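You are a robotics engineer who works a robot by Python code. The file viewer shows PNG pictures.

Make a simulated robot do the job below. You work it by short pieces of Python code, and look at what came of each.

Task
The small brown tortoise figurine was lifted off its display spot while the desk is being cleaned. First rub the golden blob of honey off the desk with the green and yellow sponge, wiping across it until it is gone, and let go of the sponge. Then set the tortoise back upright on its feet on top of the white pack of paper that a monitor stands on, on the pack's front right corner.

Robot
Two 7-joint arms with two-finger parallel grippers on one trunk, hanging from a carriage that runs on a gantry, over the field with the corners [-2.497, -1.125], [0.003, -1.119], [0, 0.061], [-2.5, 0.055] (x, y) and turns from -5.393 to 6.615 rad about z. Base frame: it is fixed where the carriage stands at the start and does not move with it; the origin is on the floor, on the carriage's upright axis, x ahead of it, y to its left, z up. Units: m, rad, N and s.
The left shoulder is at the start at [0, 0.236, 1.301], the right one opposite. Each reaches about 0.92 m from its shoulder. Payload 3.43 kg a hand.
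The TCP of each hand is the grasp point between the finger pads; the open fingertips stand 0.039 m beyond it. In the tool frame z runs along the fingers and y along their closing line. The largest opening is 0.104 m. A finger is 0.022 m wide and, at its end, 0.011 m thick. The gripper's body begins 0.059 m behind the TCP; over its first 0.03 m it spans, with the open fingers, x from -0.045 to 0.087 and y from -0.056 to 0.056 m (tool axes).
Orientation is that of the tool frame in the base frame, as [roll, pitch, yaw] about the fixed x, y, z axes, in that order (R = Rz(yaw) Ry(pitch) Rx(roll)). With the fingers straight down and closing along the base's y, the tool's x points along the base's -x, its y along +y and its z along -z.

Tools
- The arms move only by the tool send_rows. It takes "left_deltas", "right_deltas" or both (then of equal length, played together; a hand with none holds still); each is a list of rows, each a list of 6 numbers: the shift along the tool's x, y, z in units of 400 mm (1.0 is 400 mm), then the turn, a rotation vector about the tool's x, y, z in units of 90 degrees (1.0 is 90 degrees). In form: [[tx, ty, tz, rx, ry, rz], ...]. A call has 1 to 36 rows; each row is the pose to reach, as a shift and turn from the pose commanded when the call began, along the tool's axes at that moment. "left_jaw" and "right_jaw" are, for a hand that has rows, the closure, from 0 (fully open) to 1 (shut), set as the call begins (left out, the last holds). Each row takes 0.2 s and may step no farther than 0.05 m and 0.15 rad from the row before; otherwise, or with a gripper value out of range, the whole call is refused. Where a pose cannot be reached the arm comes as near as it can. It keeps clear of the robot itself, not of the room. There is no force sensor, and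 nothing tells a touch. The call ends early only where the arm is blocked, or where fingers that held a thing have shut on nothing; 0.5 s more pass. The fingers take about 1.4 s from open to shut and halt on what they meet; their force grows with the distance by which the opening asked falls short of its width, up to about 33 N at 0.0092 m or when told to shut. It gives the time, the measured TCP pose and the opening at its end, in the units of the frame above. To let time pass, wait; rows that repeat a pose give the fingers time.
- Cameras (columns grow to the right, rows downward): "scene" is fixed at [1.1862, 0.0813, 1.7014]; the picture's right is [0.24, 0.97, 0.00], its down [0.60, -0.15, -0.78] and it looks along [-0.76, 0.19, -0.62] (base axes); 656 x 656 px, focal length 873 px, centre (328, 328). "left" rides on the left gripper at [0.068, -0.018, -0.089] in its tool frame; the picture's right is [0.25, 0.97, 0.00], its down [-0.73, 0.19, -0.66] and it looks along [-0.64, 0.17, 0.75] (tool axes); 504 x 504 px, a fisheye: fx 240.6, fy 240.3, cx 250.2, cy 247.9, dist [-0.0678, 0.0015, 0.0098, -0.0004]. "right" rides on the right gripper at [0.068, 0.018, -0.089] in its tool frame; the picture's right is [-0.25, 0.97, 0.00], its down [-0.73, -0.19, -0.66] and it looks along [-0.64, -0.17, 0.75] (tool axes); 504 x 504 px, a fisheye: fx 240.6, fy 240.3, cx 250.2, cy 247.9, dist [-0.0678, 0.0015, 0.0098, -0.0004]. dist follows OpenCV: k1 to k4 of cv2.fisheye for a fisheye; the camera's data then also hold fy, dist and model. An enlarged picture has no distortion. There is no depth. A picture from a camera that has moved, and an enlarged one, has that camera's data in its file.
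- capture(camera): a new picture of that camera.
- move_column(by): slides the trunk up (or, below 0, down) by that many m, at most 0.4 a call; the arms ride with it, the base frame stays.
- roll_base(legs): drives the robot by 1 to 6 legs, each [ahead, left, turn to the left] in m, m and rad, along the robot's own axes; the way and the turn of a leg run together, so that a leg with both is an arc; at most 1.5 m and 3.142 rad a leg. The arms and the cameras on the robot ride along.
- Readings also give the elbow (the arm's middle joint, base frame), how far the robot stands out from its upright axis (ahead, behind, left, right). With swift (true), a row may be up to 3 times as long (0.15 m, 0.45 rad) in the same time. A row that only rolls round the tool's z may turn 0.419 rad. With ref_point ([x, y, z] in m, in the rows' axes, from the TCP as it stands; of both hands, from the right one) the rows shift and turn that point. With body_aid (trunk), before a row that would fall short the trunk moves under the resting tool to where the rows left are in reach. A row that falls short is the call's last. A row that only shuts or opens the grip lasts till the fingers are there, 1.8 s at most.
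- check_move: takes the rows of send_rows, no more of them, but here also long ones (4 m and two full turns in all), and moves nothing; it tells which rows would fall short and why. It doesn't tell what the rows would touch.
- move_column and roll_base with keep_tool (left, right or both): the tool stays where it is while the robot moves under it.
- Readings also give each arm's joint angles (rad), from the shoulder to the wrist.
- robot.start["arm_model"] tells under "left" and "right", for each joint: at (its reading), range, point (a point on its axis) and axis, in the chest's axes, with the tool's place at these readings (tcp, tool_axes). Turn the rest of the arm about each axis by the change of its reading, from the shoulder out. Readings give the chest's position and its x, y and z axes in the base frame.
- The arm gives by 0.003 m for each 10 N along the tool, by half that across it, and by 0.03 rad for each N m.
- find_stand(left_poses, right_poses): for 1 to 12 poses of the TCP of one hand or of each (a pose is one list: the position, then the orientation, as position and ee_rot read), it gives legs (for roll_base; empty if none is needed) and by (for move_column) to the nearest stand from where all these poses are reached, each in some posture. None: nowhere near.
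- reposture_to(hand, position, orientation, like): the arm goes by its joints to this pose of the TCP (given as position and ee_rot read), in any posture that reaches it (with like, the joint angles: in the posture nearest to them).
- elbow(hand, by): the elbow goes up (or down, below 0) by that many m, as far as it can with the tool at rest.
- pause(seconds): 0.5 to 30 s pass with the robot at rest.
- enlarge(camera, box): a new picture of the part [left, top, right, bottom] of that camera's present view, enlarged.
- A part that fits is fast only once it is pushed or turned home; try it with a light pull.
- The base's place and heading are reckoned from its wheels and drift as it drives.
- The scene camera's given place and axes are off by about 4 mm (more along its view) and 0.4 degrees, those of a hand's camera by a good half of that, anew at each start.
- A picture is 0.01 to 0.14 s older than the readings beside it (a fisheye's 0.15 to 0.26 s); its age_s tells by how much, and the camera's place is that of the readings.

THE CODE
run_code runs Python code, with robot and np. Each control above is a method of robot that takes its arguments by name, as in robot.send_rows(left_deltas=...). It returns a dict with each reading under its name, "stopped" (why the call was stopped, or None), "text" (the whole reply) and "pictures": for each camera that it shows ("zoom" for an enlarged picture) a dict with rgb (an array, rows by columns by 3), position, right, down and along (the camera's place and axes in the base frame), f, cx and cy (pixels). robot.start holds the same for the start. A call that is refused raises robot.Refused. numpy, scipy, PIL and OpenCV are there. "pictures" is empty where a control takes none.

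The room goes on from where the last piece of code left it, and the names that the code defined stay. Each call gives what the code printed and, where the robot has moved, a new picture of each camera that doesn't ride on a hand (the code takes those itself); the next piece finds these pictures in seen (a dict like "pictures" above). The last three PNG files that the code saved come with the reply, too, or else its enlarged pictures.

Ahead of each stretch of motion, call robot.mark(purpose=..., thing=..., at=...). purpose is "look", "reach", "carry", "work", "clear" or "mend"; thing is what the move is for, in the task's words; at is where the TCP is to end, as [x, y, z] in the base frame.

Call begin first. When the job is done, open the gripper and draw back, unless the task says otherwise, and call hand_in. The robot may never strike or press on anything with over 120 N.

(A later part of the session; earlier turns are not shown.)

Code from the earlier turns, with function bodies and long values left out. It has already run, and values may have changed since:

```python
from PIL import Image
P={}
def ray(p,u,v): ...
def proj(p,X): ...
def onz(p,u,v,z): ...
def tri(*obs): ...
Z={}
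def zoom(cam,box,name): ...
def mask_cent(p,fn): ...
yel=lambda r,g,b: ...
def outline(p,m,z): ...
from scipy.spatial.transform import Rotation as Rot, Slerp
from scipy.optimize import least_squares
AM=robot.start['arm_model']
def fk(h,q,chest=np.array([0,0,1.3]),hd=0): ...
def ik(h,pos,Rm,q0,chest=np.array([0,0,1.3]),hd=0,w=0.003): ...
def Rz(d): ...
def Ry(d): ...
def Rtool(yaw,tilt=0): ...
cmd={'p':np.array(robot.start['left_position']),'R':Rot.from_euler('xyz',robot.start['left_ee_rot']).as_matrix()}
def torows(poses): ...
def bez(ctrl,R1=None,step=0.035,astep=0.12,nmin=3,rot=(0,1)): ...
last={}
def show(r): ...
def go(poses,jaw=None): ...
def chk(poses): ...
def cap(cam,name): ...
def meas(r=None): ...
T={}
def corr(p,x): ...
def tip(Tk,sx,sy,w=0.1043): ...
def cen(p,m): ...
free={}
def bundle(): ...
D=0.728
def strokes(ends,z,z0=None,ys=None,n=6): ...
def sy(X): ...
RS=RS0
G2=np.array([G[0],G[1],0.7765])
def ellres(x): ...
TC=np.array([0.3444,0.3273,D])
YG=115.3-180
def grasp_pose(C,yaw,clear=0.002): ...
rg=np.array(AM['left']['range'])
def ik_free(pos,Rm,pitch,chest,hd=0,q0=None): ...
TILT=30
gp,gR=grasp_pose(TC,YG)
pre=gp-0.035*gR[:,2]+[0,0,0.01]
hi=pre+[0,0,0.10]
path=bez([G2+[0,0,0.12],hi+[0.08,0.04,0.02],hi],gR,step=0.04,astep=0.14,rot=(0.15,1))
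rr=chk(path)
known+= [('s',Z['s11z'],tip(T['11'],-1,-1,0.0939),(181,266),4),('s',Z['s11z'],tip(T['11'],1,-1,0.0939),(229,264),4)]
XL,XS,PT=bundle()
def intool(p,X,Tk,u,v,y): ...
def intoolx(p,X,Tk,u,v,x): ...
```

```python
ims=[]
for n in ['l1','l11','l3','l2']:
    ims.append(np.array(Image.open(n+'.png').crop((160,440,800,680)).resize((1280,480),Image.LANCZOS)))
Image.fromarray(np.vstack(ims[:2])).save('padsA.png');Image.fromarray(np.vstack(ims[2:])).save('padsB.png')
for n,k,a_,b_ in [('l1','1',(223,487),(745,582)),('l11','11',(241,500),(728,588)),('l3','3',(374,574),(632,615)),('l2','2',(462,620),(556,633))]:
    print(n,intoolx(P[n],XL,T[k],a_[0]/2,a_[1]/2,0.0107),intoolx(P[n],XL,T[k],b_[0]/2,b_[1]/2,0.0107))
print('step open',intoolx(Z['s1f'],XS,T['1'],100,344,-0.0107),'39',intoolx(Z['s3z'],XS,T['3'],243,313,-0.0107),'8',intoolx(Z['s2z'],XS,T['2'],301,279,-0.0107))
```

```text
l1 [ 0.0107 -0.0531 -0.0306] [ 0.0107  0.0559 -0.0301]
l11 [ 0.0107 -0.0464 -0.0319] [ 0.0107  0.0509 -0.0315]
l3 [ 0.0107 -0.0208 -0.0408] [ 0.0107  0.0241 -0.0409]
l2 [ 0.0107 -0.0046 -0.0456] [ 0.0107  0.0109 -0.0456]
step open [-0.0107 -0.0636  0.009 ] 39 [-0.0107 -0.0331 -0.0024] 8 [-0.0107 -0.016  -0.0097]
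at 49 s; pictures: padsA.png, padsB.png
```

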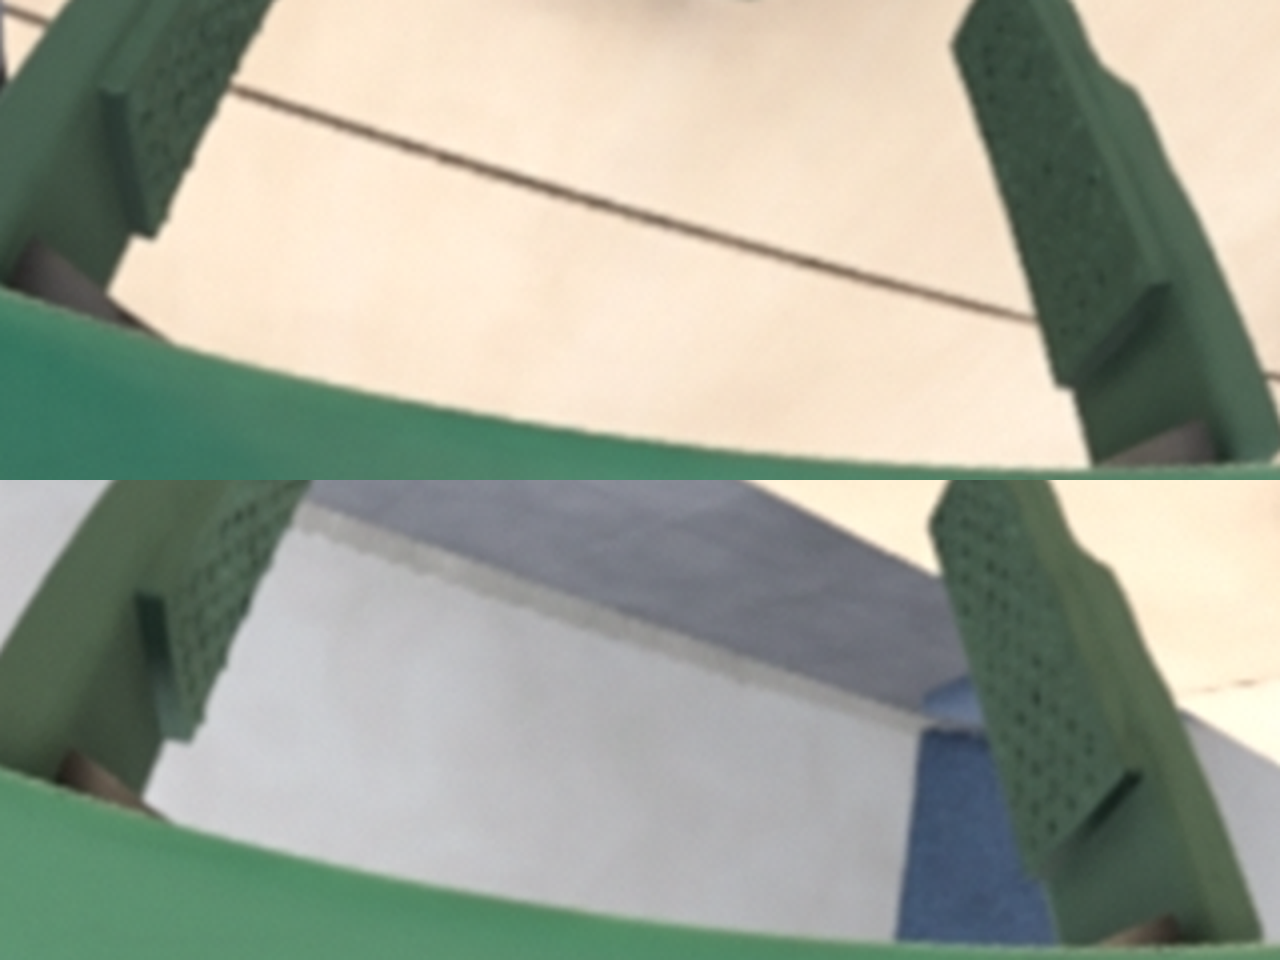

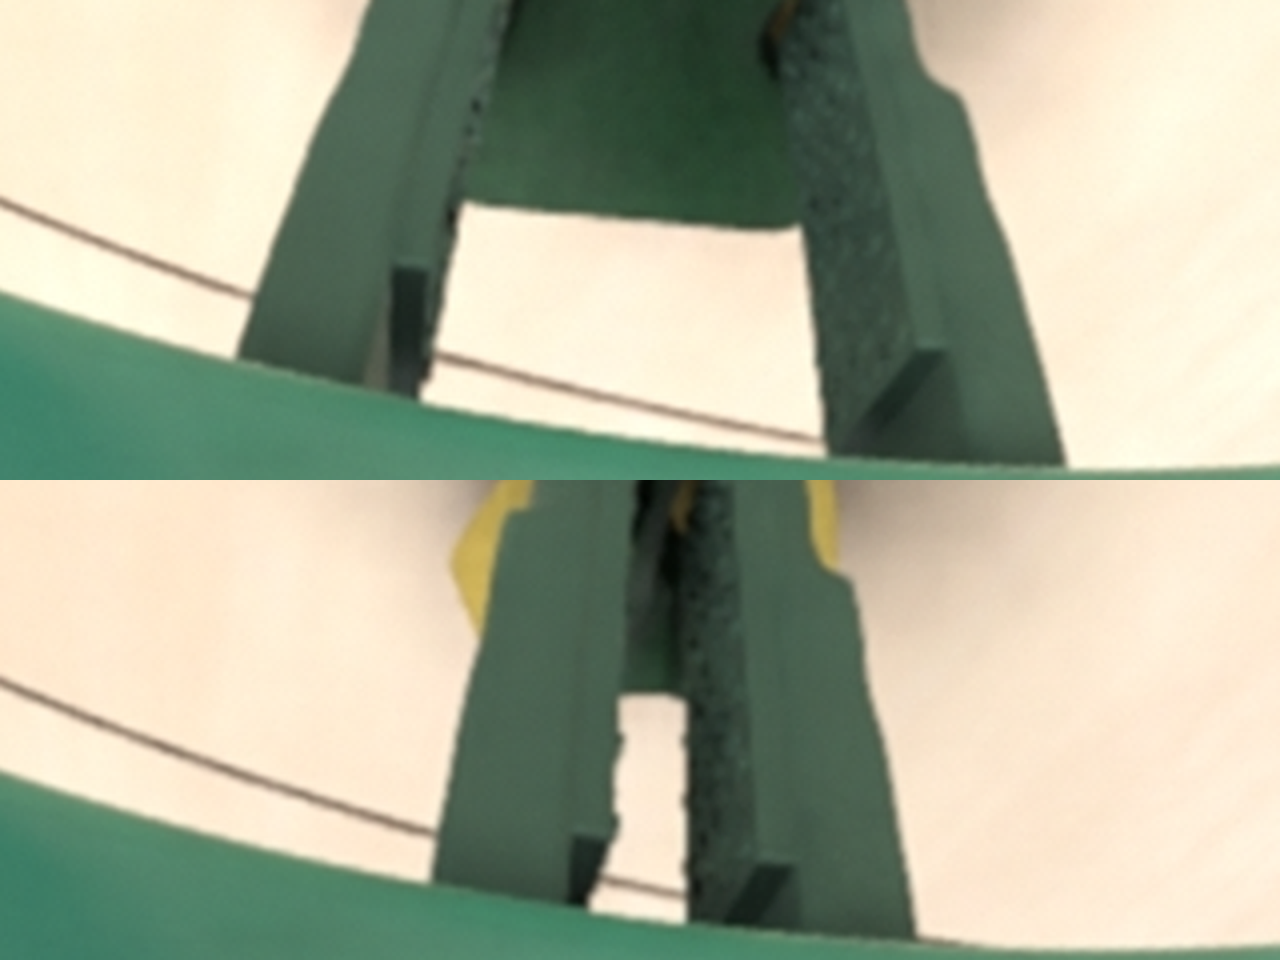

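```python
def tipz(w): return 0.039-0.17*(0.1043-w)
def tip(Tk,sx,sy,w=0.1043): return Tk[0]+Tk[1]@np.array([sx*0.0107,sy*(w/2+0.0009),tipz(w)])
known=known[:7]+[('s',Z['s11z'],tip(T['11'],-1,-1,0.0939),(181,266),4),('s',Z['s11z'],tip(T['11'],1,-1,0.0939),(229,264),4)]
XL,XS,PT=bundle()
a=corr(Z['s_tort'],XS); b=corr(Z['l4t'],XL); c=corr(Z['l11z'],XL)
zf=0.7325
print('scene: RR',onz(a,193,593,zf),'RL',onz(a,140,544,zf),'FR',onz(a,277,541,zf))
print('l11: FL',onz(c,224,177,zf),'FR',onz(c,369,217,zf),'sides',onz(c,171,258,zf+0.002),onz(c,374,290,zf+0.002),'eyes',onz(c,289,163,0.7372),onz(c,333.5,175,0.7372))
print('l4: FL',onz(b,341,208,zf),'FR',onz(b,405,322,zf),'RL',onz(b,185,213,zf))
```

```text
cost 16.032008634334403 l [ 0.0027 -0.0035 -0.0012 -0.0049  0.0052 -0.0053] s [ 0.0004 -0.0017  0.0023  0.001  -0.0005 -0.0018]
[ 1.1 -1.4 -0.5 -1.1  1.2 -1.2  0.1 -0.4  0.3  0.1 -0.1 -0.3  1.2 -0.4
  0.9 -1.5  0.8 -0.5  0.1  0.4 -0.3 -0.1 -0.1 -0.4  0.  -0.2  0.4 -1.1
  0.5 -1.2 -0.4  0.3 -0.1  0.8  0.4 -0.3 -0.5  0.4 -0.1  0.4  0.5 -0.
  0.6 -0.2 -0.6 -0.2 -0.2 -0.2  0.1 -0.  -0.1  0.1  0.  -0.1 -0.7  0.
  1.2  0.3 -0.2  0.1 -0.8 -0.1  1.2  0.6  0.2  0.5  0.   1.  -1.2 -0.5
  0.3  0.5  0.1  0.9 -1.2 -0.4  0.5  0.3 -0.3  0.5 -0.6 -0.3 -0.5  0.6
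 -0.1 -0.6]
-x-y [0.5174 0.3965 0.7581] [0.0007 0.0007 0.0017]
-x+y [0.5069 0.4597 0.758 ] [0.0007 0.0009 0.0019]
+x+y [0.6007 0.4743 0.7588] [0.001  0.001  0.0016]
+x-y [0.6108 0.411  0.7599] [0.001  0.0009 0.0015]
honey [0.2179 0.4216 0.7282] [0.0007 0.0007 0.0019]
head [0.3355 0.3479 0.7357] [0.0014 0.001  0.0021]
eyeL [0.3328 0.3476 0.7378] [0.0004 0.0004 0.0006]
eyeR [0.3383 0.3502 0.7378] [0.0004 0.0004 0.0006]
FR [0.3497 0.3447 0.7335] [0.0006 0.0005 0.0007]
FL [0.332  0.333  0.7304] [0.0012 0.0014 0.002 ]
scene: RR [0.35994641 0.32010961 0.7325    ] RL [0.34149985 0.31147785 0.7325    ] FR [0.34851046 0.34463278 0.7325    ]
l11: FL [0.33124924 0.33459577 0.7325    ] FR [0.35073937 0.34396284 0.7325    ] sides [0.33403924 0.31725097 0.7345    ] [0.36043796 0.33512305 0.7345    ] eyes [0.33363104 0.34722588 0.7372    ] [0.33914304 0.34996691 0.7372    ]
l4: FL [0.32981067 0.33440955 0.7325    ] FR [0.34996785 0.34447915 0.7325    ] RL [0.34156711 0.3099915  0.7325    ]
at 49 s; pictures: none, as the robot has not moved
```

```python
cmd['p']=cmd['p']+[0,0.001,0.001]
TC=np.array([0.346,0.3275,D])
def grasp_pose(C,yaw,clear=0.0037):
    R=Rtool(yaw,TILT); f=Rz(yaw)[:,0]
    corner=np.array(C)-0.003*f+[0,0,clear]
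    return corner-R@np.array([0.011,0,tipz(0.031)]),R
gp,gR=grasp_pose(TC,YG); print(gp)
path=bez([gp-0.02*gR[:,2],gp],gR,step=0.011)
rr=chk(path)
if 'every row' in rr['text']:
    robot.mark(purpose='reach',thing='small brown tortoise figurine',at=gp.tolist())
    go(path,jaw=1-0.047/0.104); T['12']=meas()
    cap('left','l12'); zoom('left',[190,150,310,270],'l12z'); zoom('scene',[320,430,400,510],'s12z')
```

```text
[0.34311823 0.33359643 0.76018345]
every row is in reach
t 50.6 stopped None pos [0.342, 0.3341, 0.7608] cmd [0.3431 0.3336 0.7602] rot [3.138, 0.521, 2.008] w 0.0471 q [0.579, -0.529, 0.667, 1.649, 2.838, 2.3, 0.719] chest [-0.0005, 0.0001, 1.197]
l12z (504, 504, 3) {'position': array([0.2828, 0.4182, 0.8025]), 'right': array([ 0.7821,  0.6108, -0.1231]), 'down': array([ 0.2996, -0.1953,  0.9339]), 'along': array([ 0.5465, -0.7673, -0.3357]), 'f': 915.5, 'cx': 252.7, 'cy': 414.6, 'age_s': 0.201}
s12z (656, 656, 3) {'position': array([1.1862, 0.0813, 1.7014]), 'right': array([0.2376, 0.9714, 0.    ]), 'down': array([ 0.6036, -0.1476, -0.7835]), 'along': array([-0.7611,  0.1861, -0.6214]), 'f': 7155.3, 'cx': 65.6, 'cy': -836.4, 'age_s': 0.117}
at 51 s; pictures: scene, l12.png, l12z.png, s12z.png
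```

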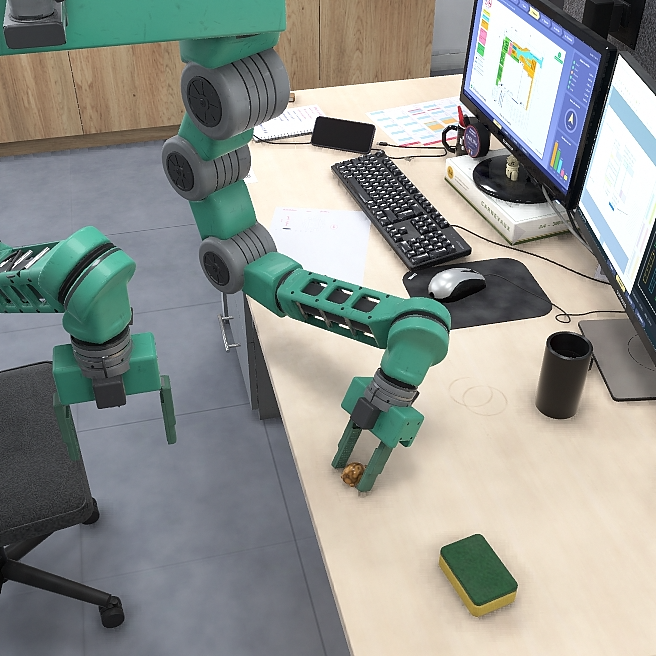

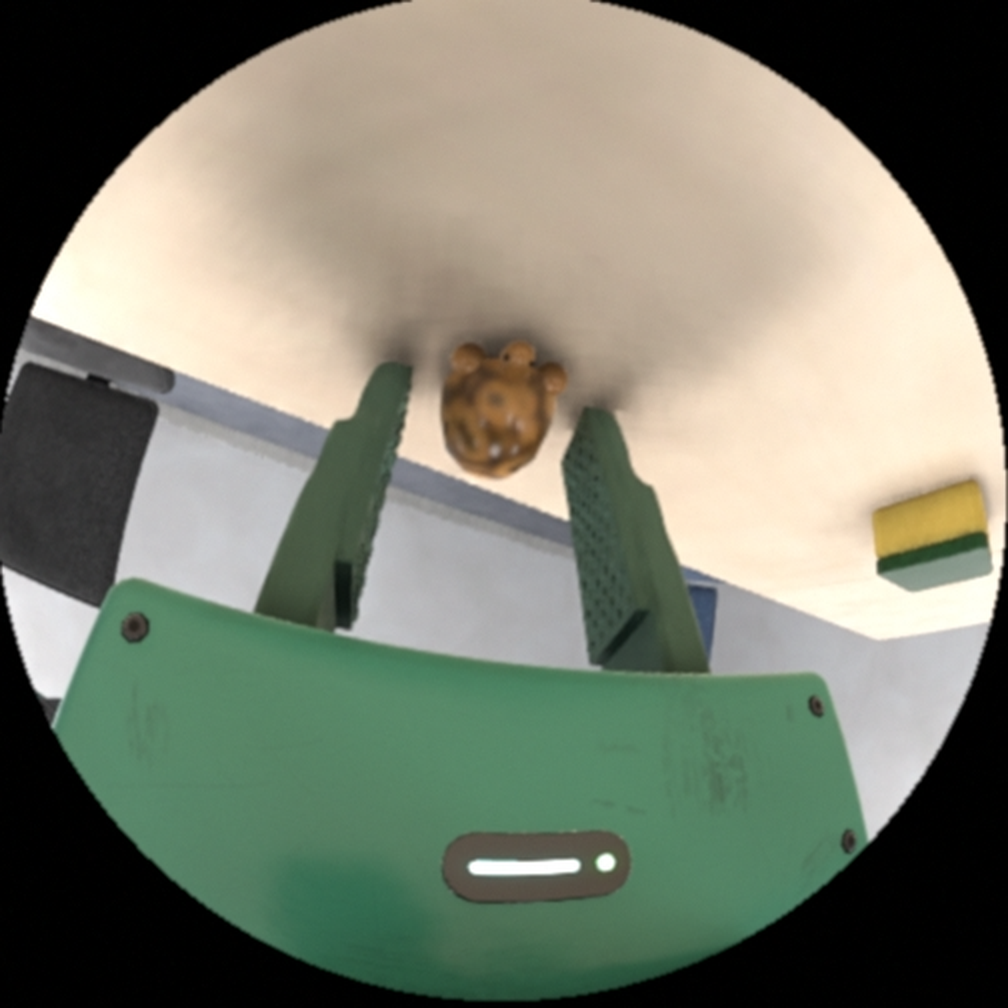

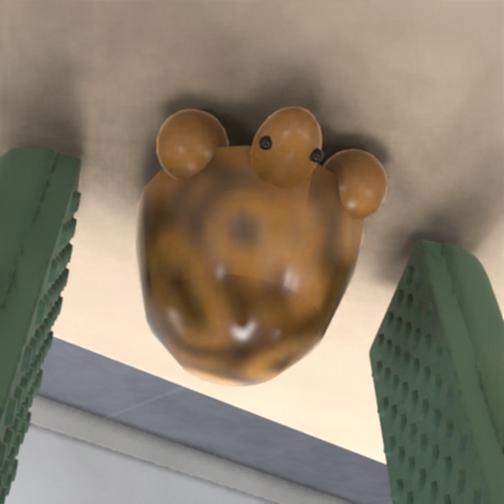

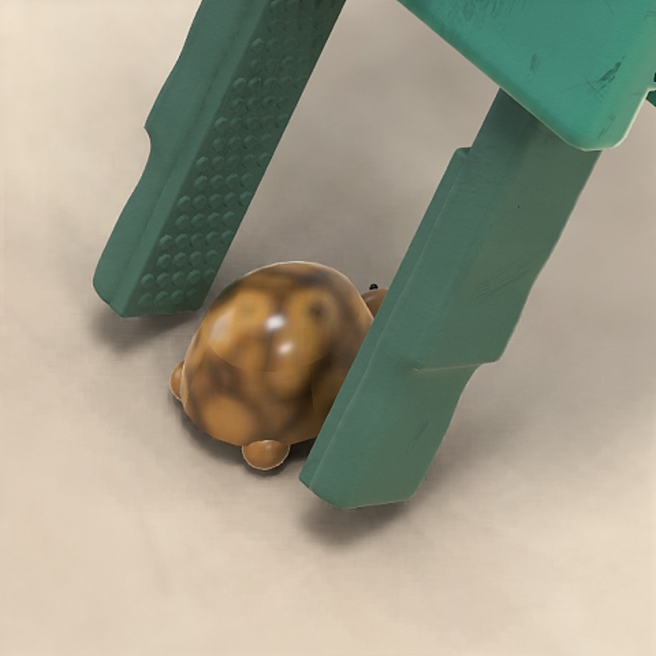

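```python
for uv in [(81,159),(420,239)]:
    t_=intoolx(Z['l12z'],XL,T['12'],*uv,0.0107); print(t_,(T['12'][0]+T['12'][1]@t_).round(4))
print(tri((corr(Z['l12z'],XL),81,159),(corr(Z['s12z'],XS),199,310)))
print('eye',tri((corr(Z['l12z'],XL),265.5,143),(corr(Z['s12z'],XS),373,287)))
go([(gp-[0,0,0.0007],gR)],jaw=1-0.026/0.104); T['13']=meas()
zoom('left',[190,150,310,270],'l13z'); zoom('scene',[320,430,400,510],'s13z')
```

```text
[ 0.0107 -0.0237  0.0309] [0.3232 0.3185 0.7286]
[0.0107 0.0257 0.0318] [0.3681 0.3391 0.728 ]
(array([0.32295038, 0.31796432, 0.72867427]), [0.0005870609933182273, 0.0005870609933182583])
eye (array([0.33178347, 0.34837902, 0.73631582]), [0.0007570390748891493, 0.000757039074889265])
t 51.6 stopped None pos [0.3419, 0.3331, 0.7598] cmd [0.3431 0.3336 0.7595] rot [3.138, 0.521, 2.008] w 0.0289 q [0.579, -0.529, 0.665, 1.648, 2.84, 2.297, 0.719] chest [-0.0005, 0.0001, 1.197]
l13z (504, 504, 3) {'position': array([0.282 , 0.4176, 0.8028]), 'right': array([ 0.7823,  0.6108, -0.1218]), 'down': array([ 0.2986, -0.1962,  0.934 ]), 'along': array([ 0.5466, -0.7671, -0.3358]), 'f': 915.5, 'cx': 252.7, 'cy': 414.6, 'age_s': 0.199}
s13z (656, 656, 3) {'position': array([1.1862, 0.0813, 1.7014]), 'right': array([0.2376, 0.9714, 0.    ]), 'down': array([ 0.6036, -0.1476, -0.7835]), 'along': array([-0.7611,  0.1861, -0.6214]), 'f': 7155.3, 'cx': 65.6, 'cy': -836.4, 'age_s': 0.114}
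at 52 s; pictures: scene, l13z.png, s13z.png
```

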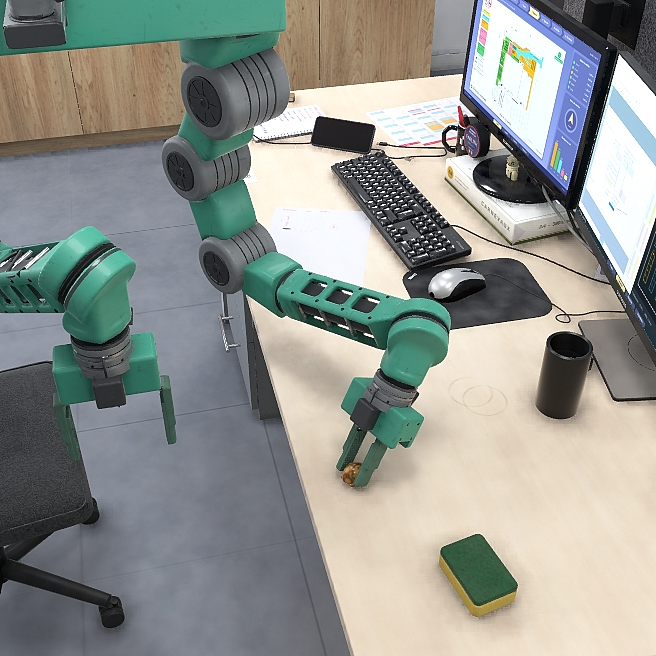

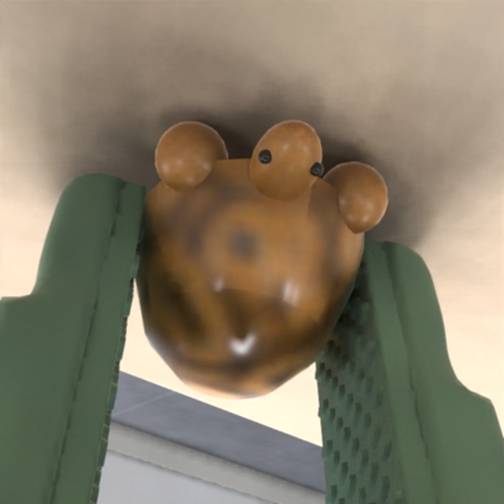

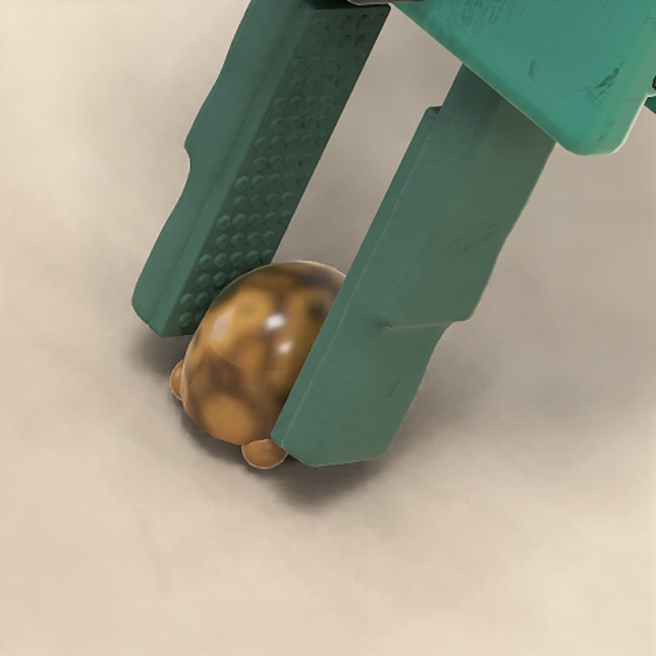

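```python
S=corr(P['scene'],XS)
print('seat',onz(S,55,365,0.48),onz(S,90,510,0.48))
c=corr(P['l12'],XL)
for uv in [(175,380),(158,408),(100,608),(25,365)]:
    o,d=ray(c,uv[0]/2,uv[1]/2); print(uv,[(o+d*(y-o[1])/d[1]).round(2) for y in (-0.5,-0.6,-0.7)])
def carry(end,yaw1,dip,ctrl):
    Rf=lambda a:Rtool(YG+(yaw1-YG)*a,TILT-dip*np.sin(np.pi*a))
    return bez(ctrl+[end],Rf,step=0.04,astep=0.146,rot=(0.06,1))
E=np.array([-0.05,0.69,0.875])
for dip in [0,8]:
    path=carry(E,96,dip,[cmd['p']+[0,0,0.13],[0.25,0.52,0.89]])
    print(len(path),max(Rot.from_matrix(a[1].T@b[1]).magnitude() for a,b in zip(path,path[1:]))); chk(path)
    q=np.array(last['left_joint angles'])
    for ps,Rm in path[2::4]:
        ch=np.array([0,0,1.197]); q,e=ik('left',ps,Rm,q,ch); print(ps.round(3),q.round(2),round(e,4),fk('left',q,ch)[2][3].round(2))
```

```text
seat [-0.32881341 -0.14991343  0.48      ] [ 0.09311264 -0.0883505   0.48      ]
(175, 380) [array([ 0.12, -0.5 ,  0.42]), array([ 0.11, -0.6 ,  0.38]), array([ 0.09, -0.7 ,  0.34])]
(158, 408) [array([ 0.11, -0.5 ,  0.49]), array([ 0.09, -0.6 ,  0.45]), array([ 0.07, -0.7 ,  0.42])]
(100, 608) [array([ 0.11, -0.5 ,  0.89]), array([ 0.09, -0.6 ,  0.89]), array([ 0.07, -0.7 ,  0.9 ])]
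(25, 365) [array([-0.25, -0.5 ,  0.51]), array([-0.31, -0.6 ,  0.48]), array([-0.37, -0.7 ,  0.44])]
33 0.14197350856579444
every row is in reach
[0.343 0.334 0.772] [ 0.58 -0.53  0.69  1.65  2.81  2.35  0.7 ] 0.0 [-0.02  0.23  0.9 ]
[0.333 0.351 0.818] [ 0.64 -0.58  0.76  1.75  2.75  2.45  0.76] 0.0 [-0.02  0.22  0.91]
[0.291 0.41  0.861] [ 0.86 -0.67  0.76  1.94  2.76  2.43  1.01] 0.0 [-0.03  0.2   0.91]
[0.221 0.488 0.878] [ 1.15 -0.71  0.72  2.08  2.79  2.31  1.31] 0.0 [-0.03  0.17  0.91]
[0.138 0.563 0.882] [ 1.41 -0.68  0.66  2.12  2.79  2.15  1.66] 0.0 [-0.01  0.17  0.91]
[0.056 0.624 0.88 ] [ 1.56 -0.59  0.63  2.08  2.72  2.02  2.03] 0.0 [-0.    0.19  0.9 ]
[-0.009  0.666  0.877] [ 1.64 -0.48  0.61  1.99  2.6   1.96  2.33] 0.0 [0.   0.22 0.9 ]
[-0.045  0.687  0.875] [ 1.68 -0.4   0.6   1.92  2.52  1.94  2.48] 0.0 [-0.    0.24  0.9 ]
33 0.14199083797590614
every row is in reach
[0.343 0.334 0.772] [ 0.58 -0.53  0.69  1.65  2.81  2.35  0.7 ] 0.0 [-0.02  0.23  0.9 ]
[0.333 0.351 0.818] [ 0.63 -0.59  0.76  1.75  2.73  2.45  0.76] 0.0 [-0.02  0.22  0.91]
[0.291 0.41  0.861] [ 0.81 -0.67  0.8   1.92  2.63  2.48  0.99] 0.0 [-0.03  0.21  0.91]
[0.221 0.488 0.878] [ 1.07 -0.69  0.78  2.03  2.56  2.45  1.26] 0.0 [-0.03  0.19  0.91]
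[0.138 0.563 0.882] [ 1.34 -0.63  0.72  2.05  2.56  2.35  1.59] 0.0 [-0.01  0.19  0.91]
[0.056 0.624 0.88 ] [ 1.54 -0.53  0.65  2.03  2.58  2.18  1.96] 0.0 [-0.    0.21  0.9 ]
[-0.009  0.666  0.877] [ 1.64 -0.44  0.6   1.98  2.55  2.03  2.29] 0.0 [0.   0.23 0.9 ]
[-0.045  0.687  0.875] [ 1.68 -0.38  0.57  1.94  2.51  1.96  2.48] 0.0 [-0.    0.24  0.9 ]
at 52 s; pictures: scene
```

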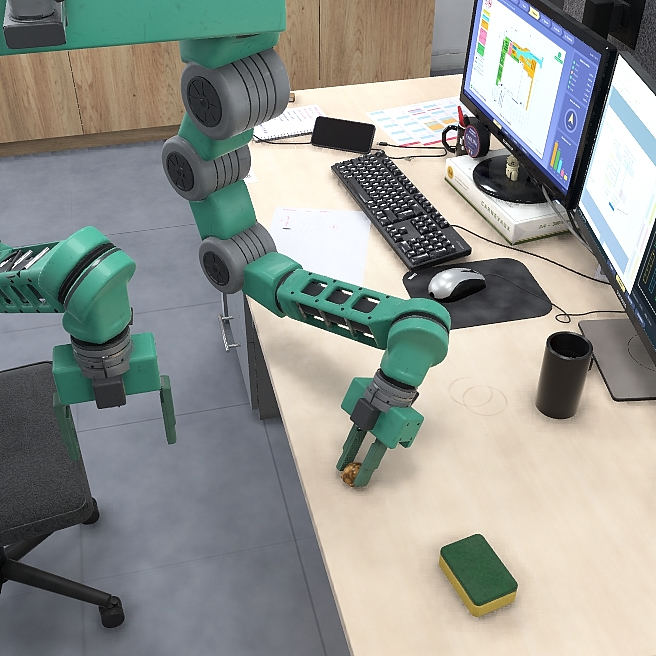

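```python
path=carry(E,96,3,[cmd['p']+[0,0,0.13],[0.25,0.52,0.89]])
robot.mark(purpose='carry',thing='small brown tortoise figurine',at=[-0.216,0.823,0.815])
go(path); T['14']=meas()
cap('left','l14'); zoom('left',[190,150,310,270],'l14z'); zoom('left',[70,110,210,250],'l14p')
```

```text
t 58.5 stopped None pos [-0.05, 0.6891, 0.8744] cmd [-0.05   0.69   0.875] rot [-3.141, 0.523, -1.468] w 0.0289 q [1.684, -0.365, 0.546, 1.944, 2.506, 1.96, 2.492] chest [-0.0006, 0.0001, 1.197]
l14z (504, 504, 3) {'position': array([-0.0213,  0.5869,  0.9182]), 'right': array([-0.9398, -0.3177, -0.1262]), 'down': array([-0.2213,  0.2842,  0.9329]), 'along': array([-0.2605,  0.9046, -0.3374]), 'f': 915.5, 'cx': 252.7, 'cy': 414.6, 'age_s': 0.182}
l14p (504, 504, 3) {'position': array([-0.0213,  0.5869,  0.9182]), 'right': array([-0.9398, -0.3177, -0.1262]), 'down': array([-0.2213,  0.2842,  0.9329]), 'along': array([-0.2605,  0.9046, -0.3374]), 'f': 471.6, 'cx': 583.5, 'cy': 472.7, 'age_s': 0.182}
at 59 s; pictures: scene, l14.png, l14z.png, l14p.png
```

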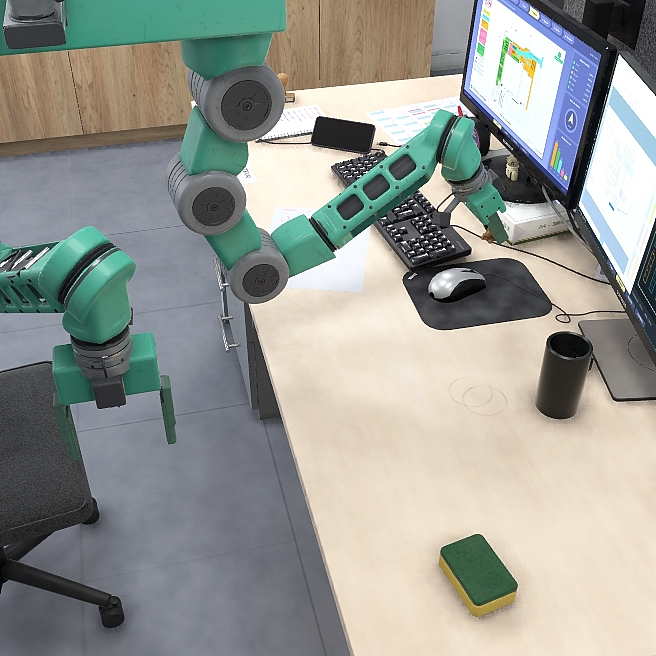

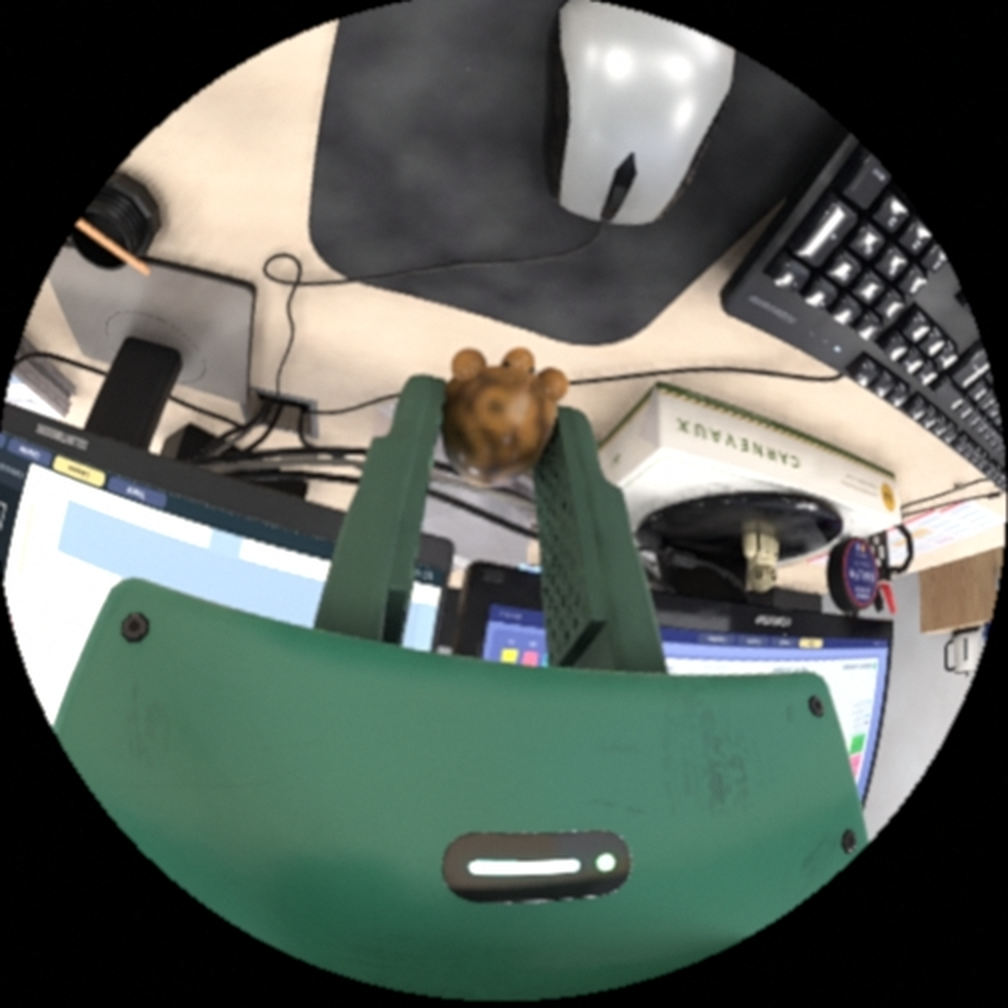

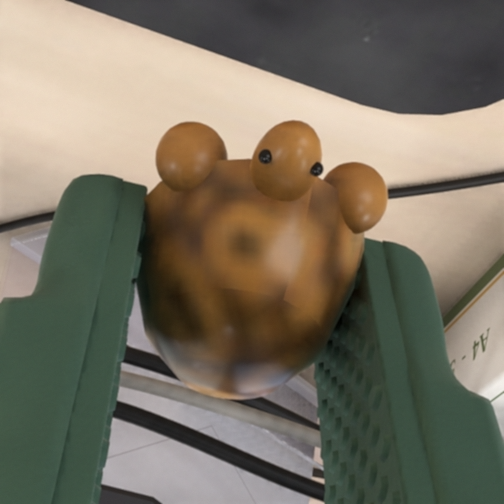

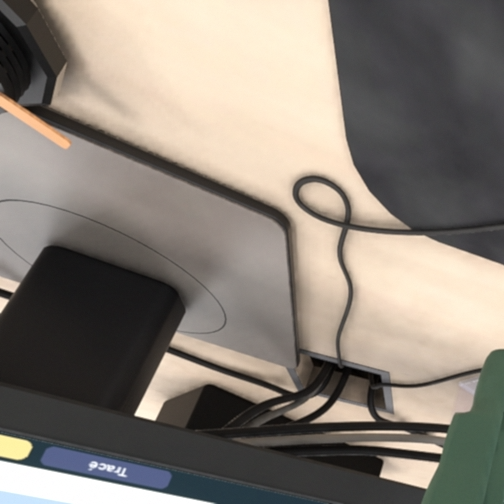

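```python
zoom('left',[290,175,410,295],'l14p'); zoom('left',[325,240,435,350],'l14m'); zoom('left',[215,270,285,340],'l14n')
```

```text
l14p (504, 504, 3) {'position': array([-0.0213,  0.5869,  0.9182]), 'right': array([-0.9398, -0.3177, -0.1262]), 'down': array([-0.2213,  0.2842,  0.9329]), 'along': array([-0.2605,  0.9046, -0.3374]), 'f': 726.7, 'cx': -122.1, 'cy': 305.3, 'age_s': 0.182}
l14m (504, 504, 3) {'position': array([-0.0213,  0.5869,  0.9182]), 'right': array([-0.9398, -0.3177, -0.1262]), 'down': array([-0.2213,  0.2842,  0.9329]), 'along': array([-0.2605,  0.9046, -0.3374]), 'f': 602.1, 'cx': -195.3, 'cy': 71.8, 'age_s': 0.182}
l14n (504, 504, 3) {'position': array([-0.0213,  0.5869,  0.9182]), 'right': array([-0.9398, -0.3177, -0.1262]), 'down': array([-0.2213,  0.2842,  0.9329]), 'along': array([-0.2605,  0.9046, -0.3374]), 'f': 1578.1, 'cx': 253.7, 'cy': -145.7, 'age_s': 0.182}
at 59 s; pictures: l14p.png, l14m.png, l14n.png
```

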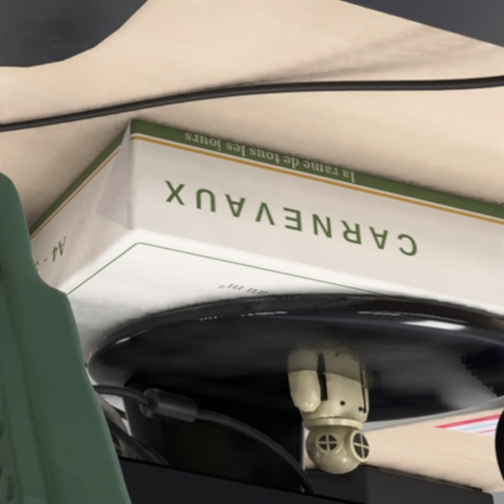

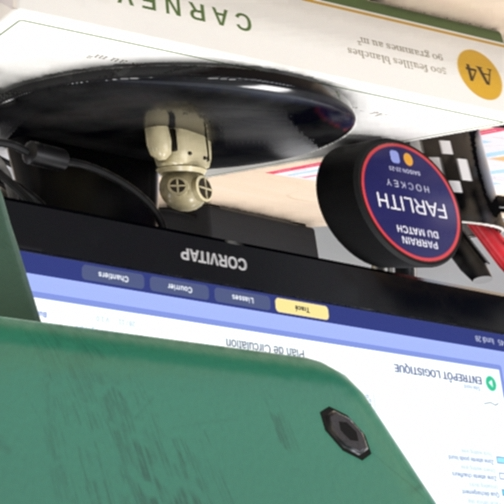

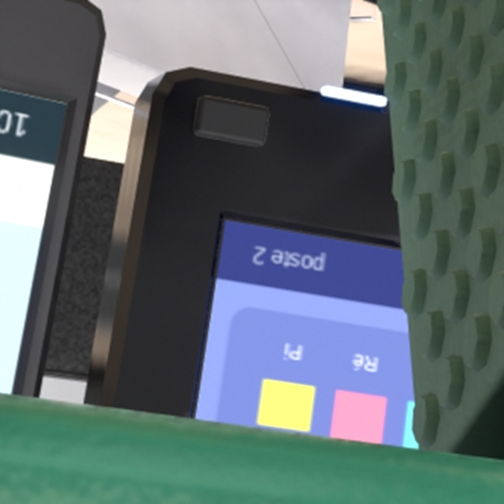

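```python
free['pk_line']=[('s',Z['s_pack2'],(273,247),2),('l',Z['l14p'],(136.5,243),2)]
free['pk_bot']=[('s',Z['s_pack2'],(252,391),3),('l',Z['l14p'],(132,120),2)]
free['logo']=[('s',Z['s_pack'],(302,96),3),('l',Z['l14m'],(214,259),3)]
free['led']=[('s',Z['s_pack'],(493,316),3),('l',Z['l14n'],(354,97),5)]
free['ybar']=[('s',Z['s_pack'],(523,223),3),('l',Z['l14n'],(286,405),5)]
free['X']=[('s',Z['s_pack2'],(230,293),3),('l',Z['l14p'],(175,192),2)]
XL,XS,PT=bundle()
robot.mark(purpose='carry',thing='small brown tortoise figurine',at=[-0.216,0.823,0.815])
before=meas()
r=robot.roll_base(legs=[[-0.15,0,0]]); cmd['p']=cmd['p']+[-0.15,0,0]; show(r); print(r['text']); T['15']=meas()
cap('left','l15'); zoom('left',[170,150,350,330],'l15z'); zoom('scene',[420,160,540,280],'s15z')
```

```text
cost 16.881209104785924 l [ 0.0027 -0.0035 -0.0012 -0.0049  0.0049 -0.005 ] s [ 0.0008 -0.0013  0.0027  0.0011 -0.0011 -0.0033]
[ 1.1 -1.4 -0.5 -1.1  1.1 -1.1  0.2 -0.3  0.4  0.2 -0.2 -0.5  1.2 -0.3
  0.9 -1.4  0.9 -0.5  0.1  0.4 -0.4 -0.1 -0.1 -0.2  0.  -0.1  0.6 -1.4
  0.7 -1.4 -0.5  0.3 -0.   0.8  0.4 -0.3 -0.5  0.4 -0.   0.5  0.5 -0.1
  0.5 -0.2 -0.5 -0.1 -0.1 -0.2 -0.   0.  -0.1  0.1  0.1 -0.1 -0.5  0.
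  1.2  0.2 -0.3  0.  -0.8 -0.1  1.1  0.6  0.2  0.5 -0.   0.9 -1.2 -0.5
  0.3  0.5  0.1  0.8 -1.2 -0.4  0.5  0.3 -0.3  0.5 -0.5 -0.3 -0.5  0.6
 -0.1 -0.6 -0.   0.3  0.1  0.4 -0.1  0.4  0.   0.3 -0.2 -0.1 -0.2 -0.1
 -0.  -0.2 -0.  -0.1 -0.2 -0.5 -0.2 -0.2  0.1 -0.4 -0.1 -0.3]
-x-y [0.5174 0.3965 0.7581] [0.0007 0.0007 0.0017]
-x+y [0.5069 0.4597 0.7582] [0.0007 0.0009 0.0019]
+x+y [0.6007 0.4743 0.759 ] [0.001  0.001  0.0016]
+x-y [0.6107 0.411  0.76  ] [0.001  0.0009 0.0015]
honey [0.2179 0.4215 0.728 ] [0.0007 0.0006 0.0016]
head [0.3355 0.3478 0.7355] [0.0014 0.001  0.0021]
eyeL [0.3328 0.3475 0.7377] [0.0004 0.0004 0.0006]
eyeR [0.3384 0.3501 0.7376] [0.0004 0.0004 0.0006]
FR [0.3498 0.3446 0.7333] [0.0006 0.0005 0.0007]
FL [0.332  0.3329 0.7303] [0.0012 0.0014 0.002 ]
pk_line [-0.1891  0.8032  0.7837] [0.0026 0.0028 0.002 ]
pk_bot [-0.1848  0.8014  0.7292] [0.0028 0.0031 0.0028]
logo [-0.3464  0.8406  0.8713] [0.0052 0.0038 0.0022]
led [-0.1268  0.8516  0.8577] [0.0016 0.0028 0.0012]
ybar [-0.1217  0.855   0.9121] [0.0014 0.0025 0.0009]
X [-0.2018  0.7964  0.7597] [0.0033 0.0034 0.0027]
t 60.4 stopped None pos [-0.2013, 0.6874, 0.875] cmd [-0.2    0.69   0.875] rot [-3.141, 0.523, -1.468] w 0.0289 q [1.684, -0.365, 0.548, 1.944, 2.506, 1.96, 2.491] chest [-0.15, -0.0008, 1.1972]
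clock: 60.4
left_position: [-0.2013, 0.6874, 0.875]
left_ee_rot: [-3.141, 0.523, -1.468]
left_gripper_width: 0.0289
left_joint angles: [1.684, -0.365, 0.548, 1.944, 2.506, 1.96, 2.491]
left_elbow: [-0.1509, 0.2455, 0.8933]
right_position: [0.2523, 0.0185, 0.9714]
right_ee_rot: [3.141, 0.0, -3.14]
right_gripper_width: 0.1039
right_joint angles: [-0.562, -0.248, 1.592, 0.717, 1.843, 2.864, 2.405]
right_elbow: [-0.0431, -0.17, 1.0404]
trunk travel left (down, up): [-0.211, 0.429]
robot x, y, heading: [-0.1509, -0.0004, 0.004]
stands out: [0.466, 0.114, 0.712, 0.335]
chest position: [-0.15, -0.0008, 1.1972]
chest axes: [[1.0, 0.0, 0.0004], [0.0, 1.0, 0.0], [-0.0004, 0.0, 1.0]]
l15z (504, 504, 3) {'position': array([-0.173 ,  0.5864,  0.9179]), 'right': array([-0.9397, -0.3173, -0.1276]), 'down': array([-0.2223,  0.2833,  0.9329]), 'along': array([-0.2599,  0.905 , -0.3367]), 'f': 584.0, 'cx': 220.9, 'cy': 276.9, 'age_s': 0.191}
s15z (656, 656, 3) {'position': array([1.1862, 0.0813, 1.7014]), 'right': array([0.2376, 0.9714, 0.    ]), 'down': array([ 0.6036, -0.1476, -0.7835]), 'along': array([-0.7611,  0.1861, -0.6214]), 'f': 4770.2, 'cx': -502.9, 'cy': 918.4, 'age_s': 0.073}
at 60 s; pictures: scene, l15.png, l15z.png, s15z.png
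```

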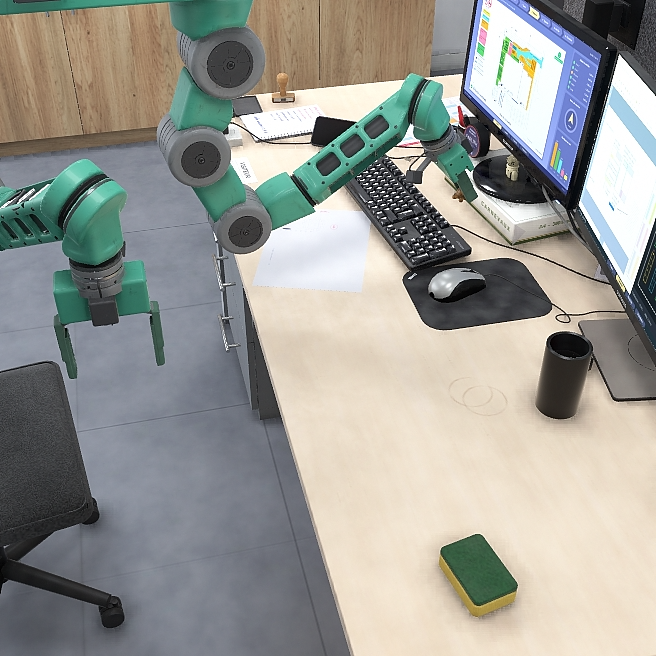

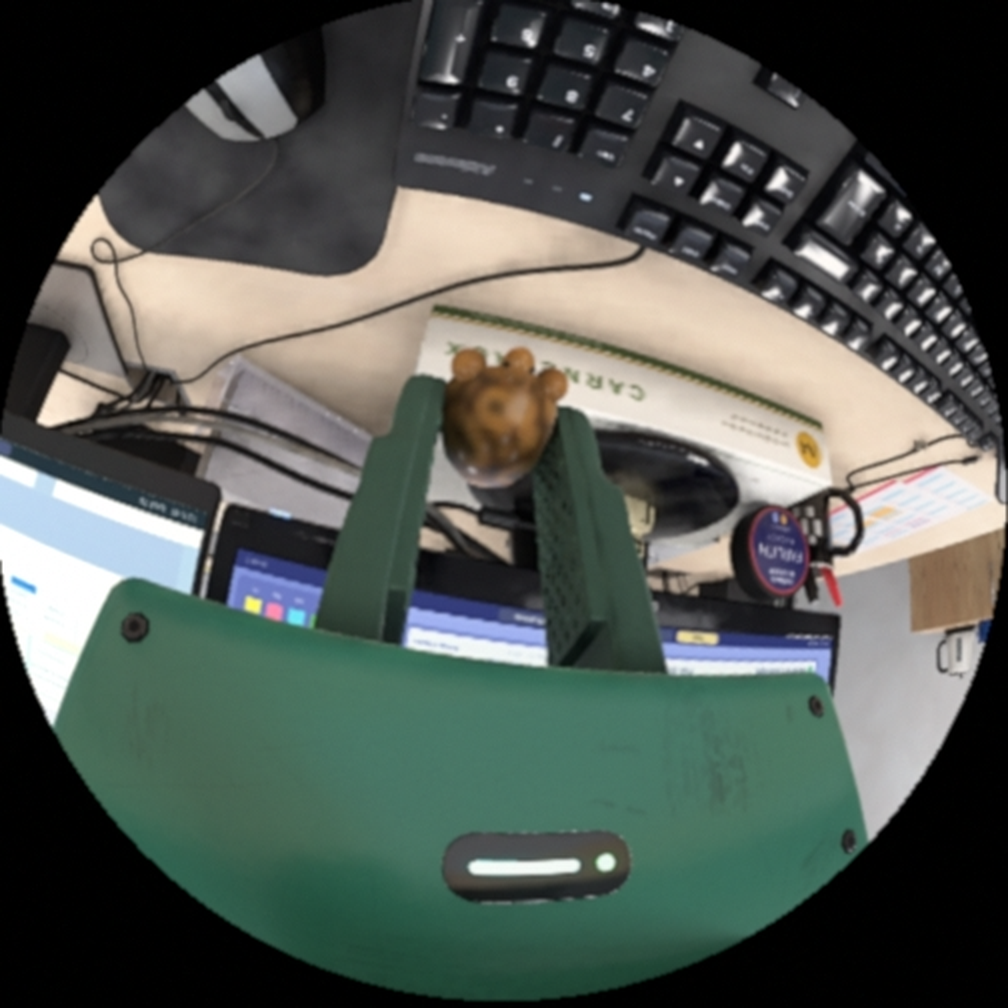

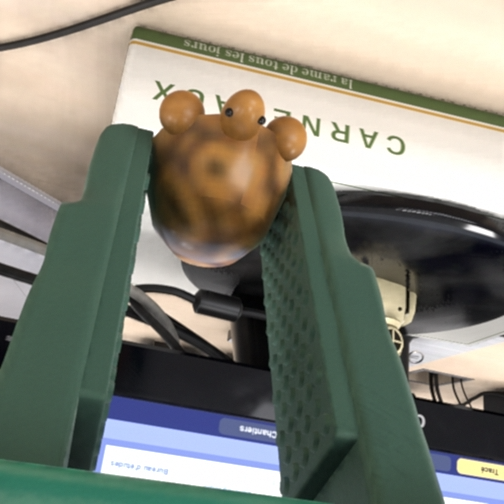

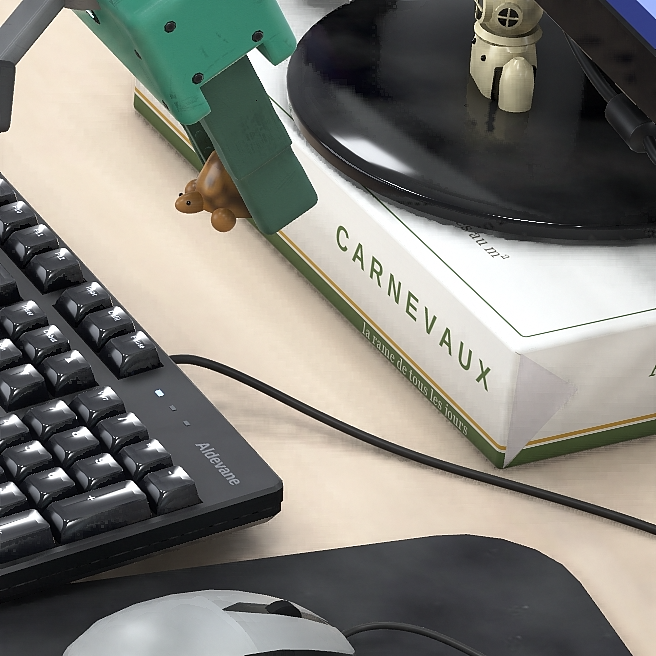

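```python
c=corr(Z['l15z'],XL); print('drift check',onz(c,135,26,PT['pk_bot'][2])-PT['pk_bot'])
OFF=T['13'][1].T@(TC-T['13'][0]); print('tortoise in tool',OFF)
cmd['p']=0.5*(cmd['p']+T['15'][0])+[-0.0004,-0.0005,0]
e1=np.array([-0.991,-0.135,0]); e2=np.array([-0.135,0.991,0]); CN=np.array([-0.185,0.801,0.7835])
TG=CN+0.024*e1+0.028*e2; pR=cmd['R']; pp=TG-pR@OFF; print(TG,pp)
ab=pp+[0,-0.002,0.011]
path=bez([ab+[0.003,-0.03,0.04],ab],pR,step=0.025)
rr=chk(path)
if 'every row' in rr['text'] and np.linalg.norm(onz(c,135,26,PT['pk_bot'][2])-PT['pk_bot'])<0.008:
    robot.mark(purpose='carry',thing='small brown tortoise figurine',at=pp.tolist())
    go(path); T['16']=meas()
    cap('left','l16'); zoom('left',[170,130,330,290],'l16z'); zoom('scene',[480,180,560,260],'s16z')
```

```text
drift check [ 0.00230804 -0.00164507  0.        ]
tortoise in tool [0.00992258 0.00123199 0.03097474]
[-0.212564  0.825508  0.7835  ] [-0.21061812  0.81878038  0.8152862 ]
every row is in reach
t 62.5 stopped None pos [-0.2106, 0.8159, 0.826] cmd [-0.2106  0.8168  0.8263] rot [-3.141, 0.522, -1.468] w 0.0289 q [1.676, 0.047, 0.412, 1.489, 2.618, 1.714, 2.616] chest [-0.1512, 0.0007, 1.1972]
l16z (504, 504, 3) {'position': array([-0.1828,  0.7146,  0.8688]), 'right': array([-0.94  , -0.3169, -0.126 ]), 'down': array([-0.2211,  0.2849,  0.9327]), 'along': array([-0.2597,  0.9047, -0.3379]), 'f': 645.7, 'cx': 252.6, 'cy': 377.6, 'age_s': 0.206}
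s16z (656, 656, 3) {'position': array([1.1862, 0.0813, 1.7014]), 'right': array([0.2376, 0.9714, 0.    ]), 'down': array([ 0.6036, -0.1476, -0.7835]), 'along': array([-0.7611,  0.1861, -0.6214]), 'f': 7155.3, 'cx': -1246.4, 'cy': 1213.6, 'age_s': 0.121}
at 63 s; pictures: scene, l16.png, l16z.png, s16z.png
```

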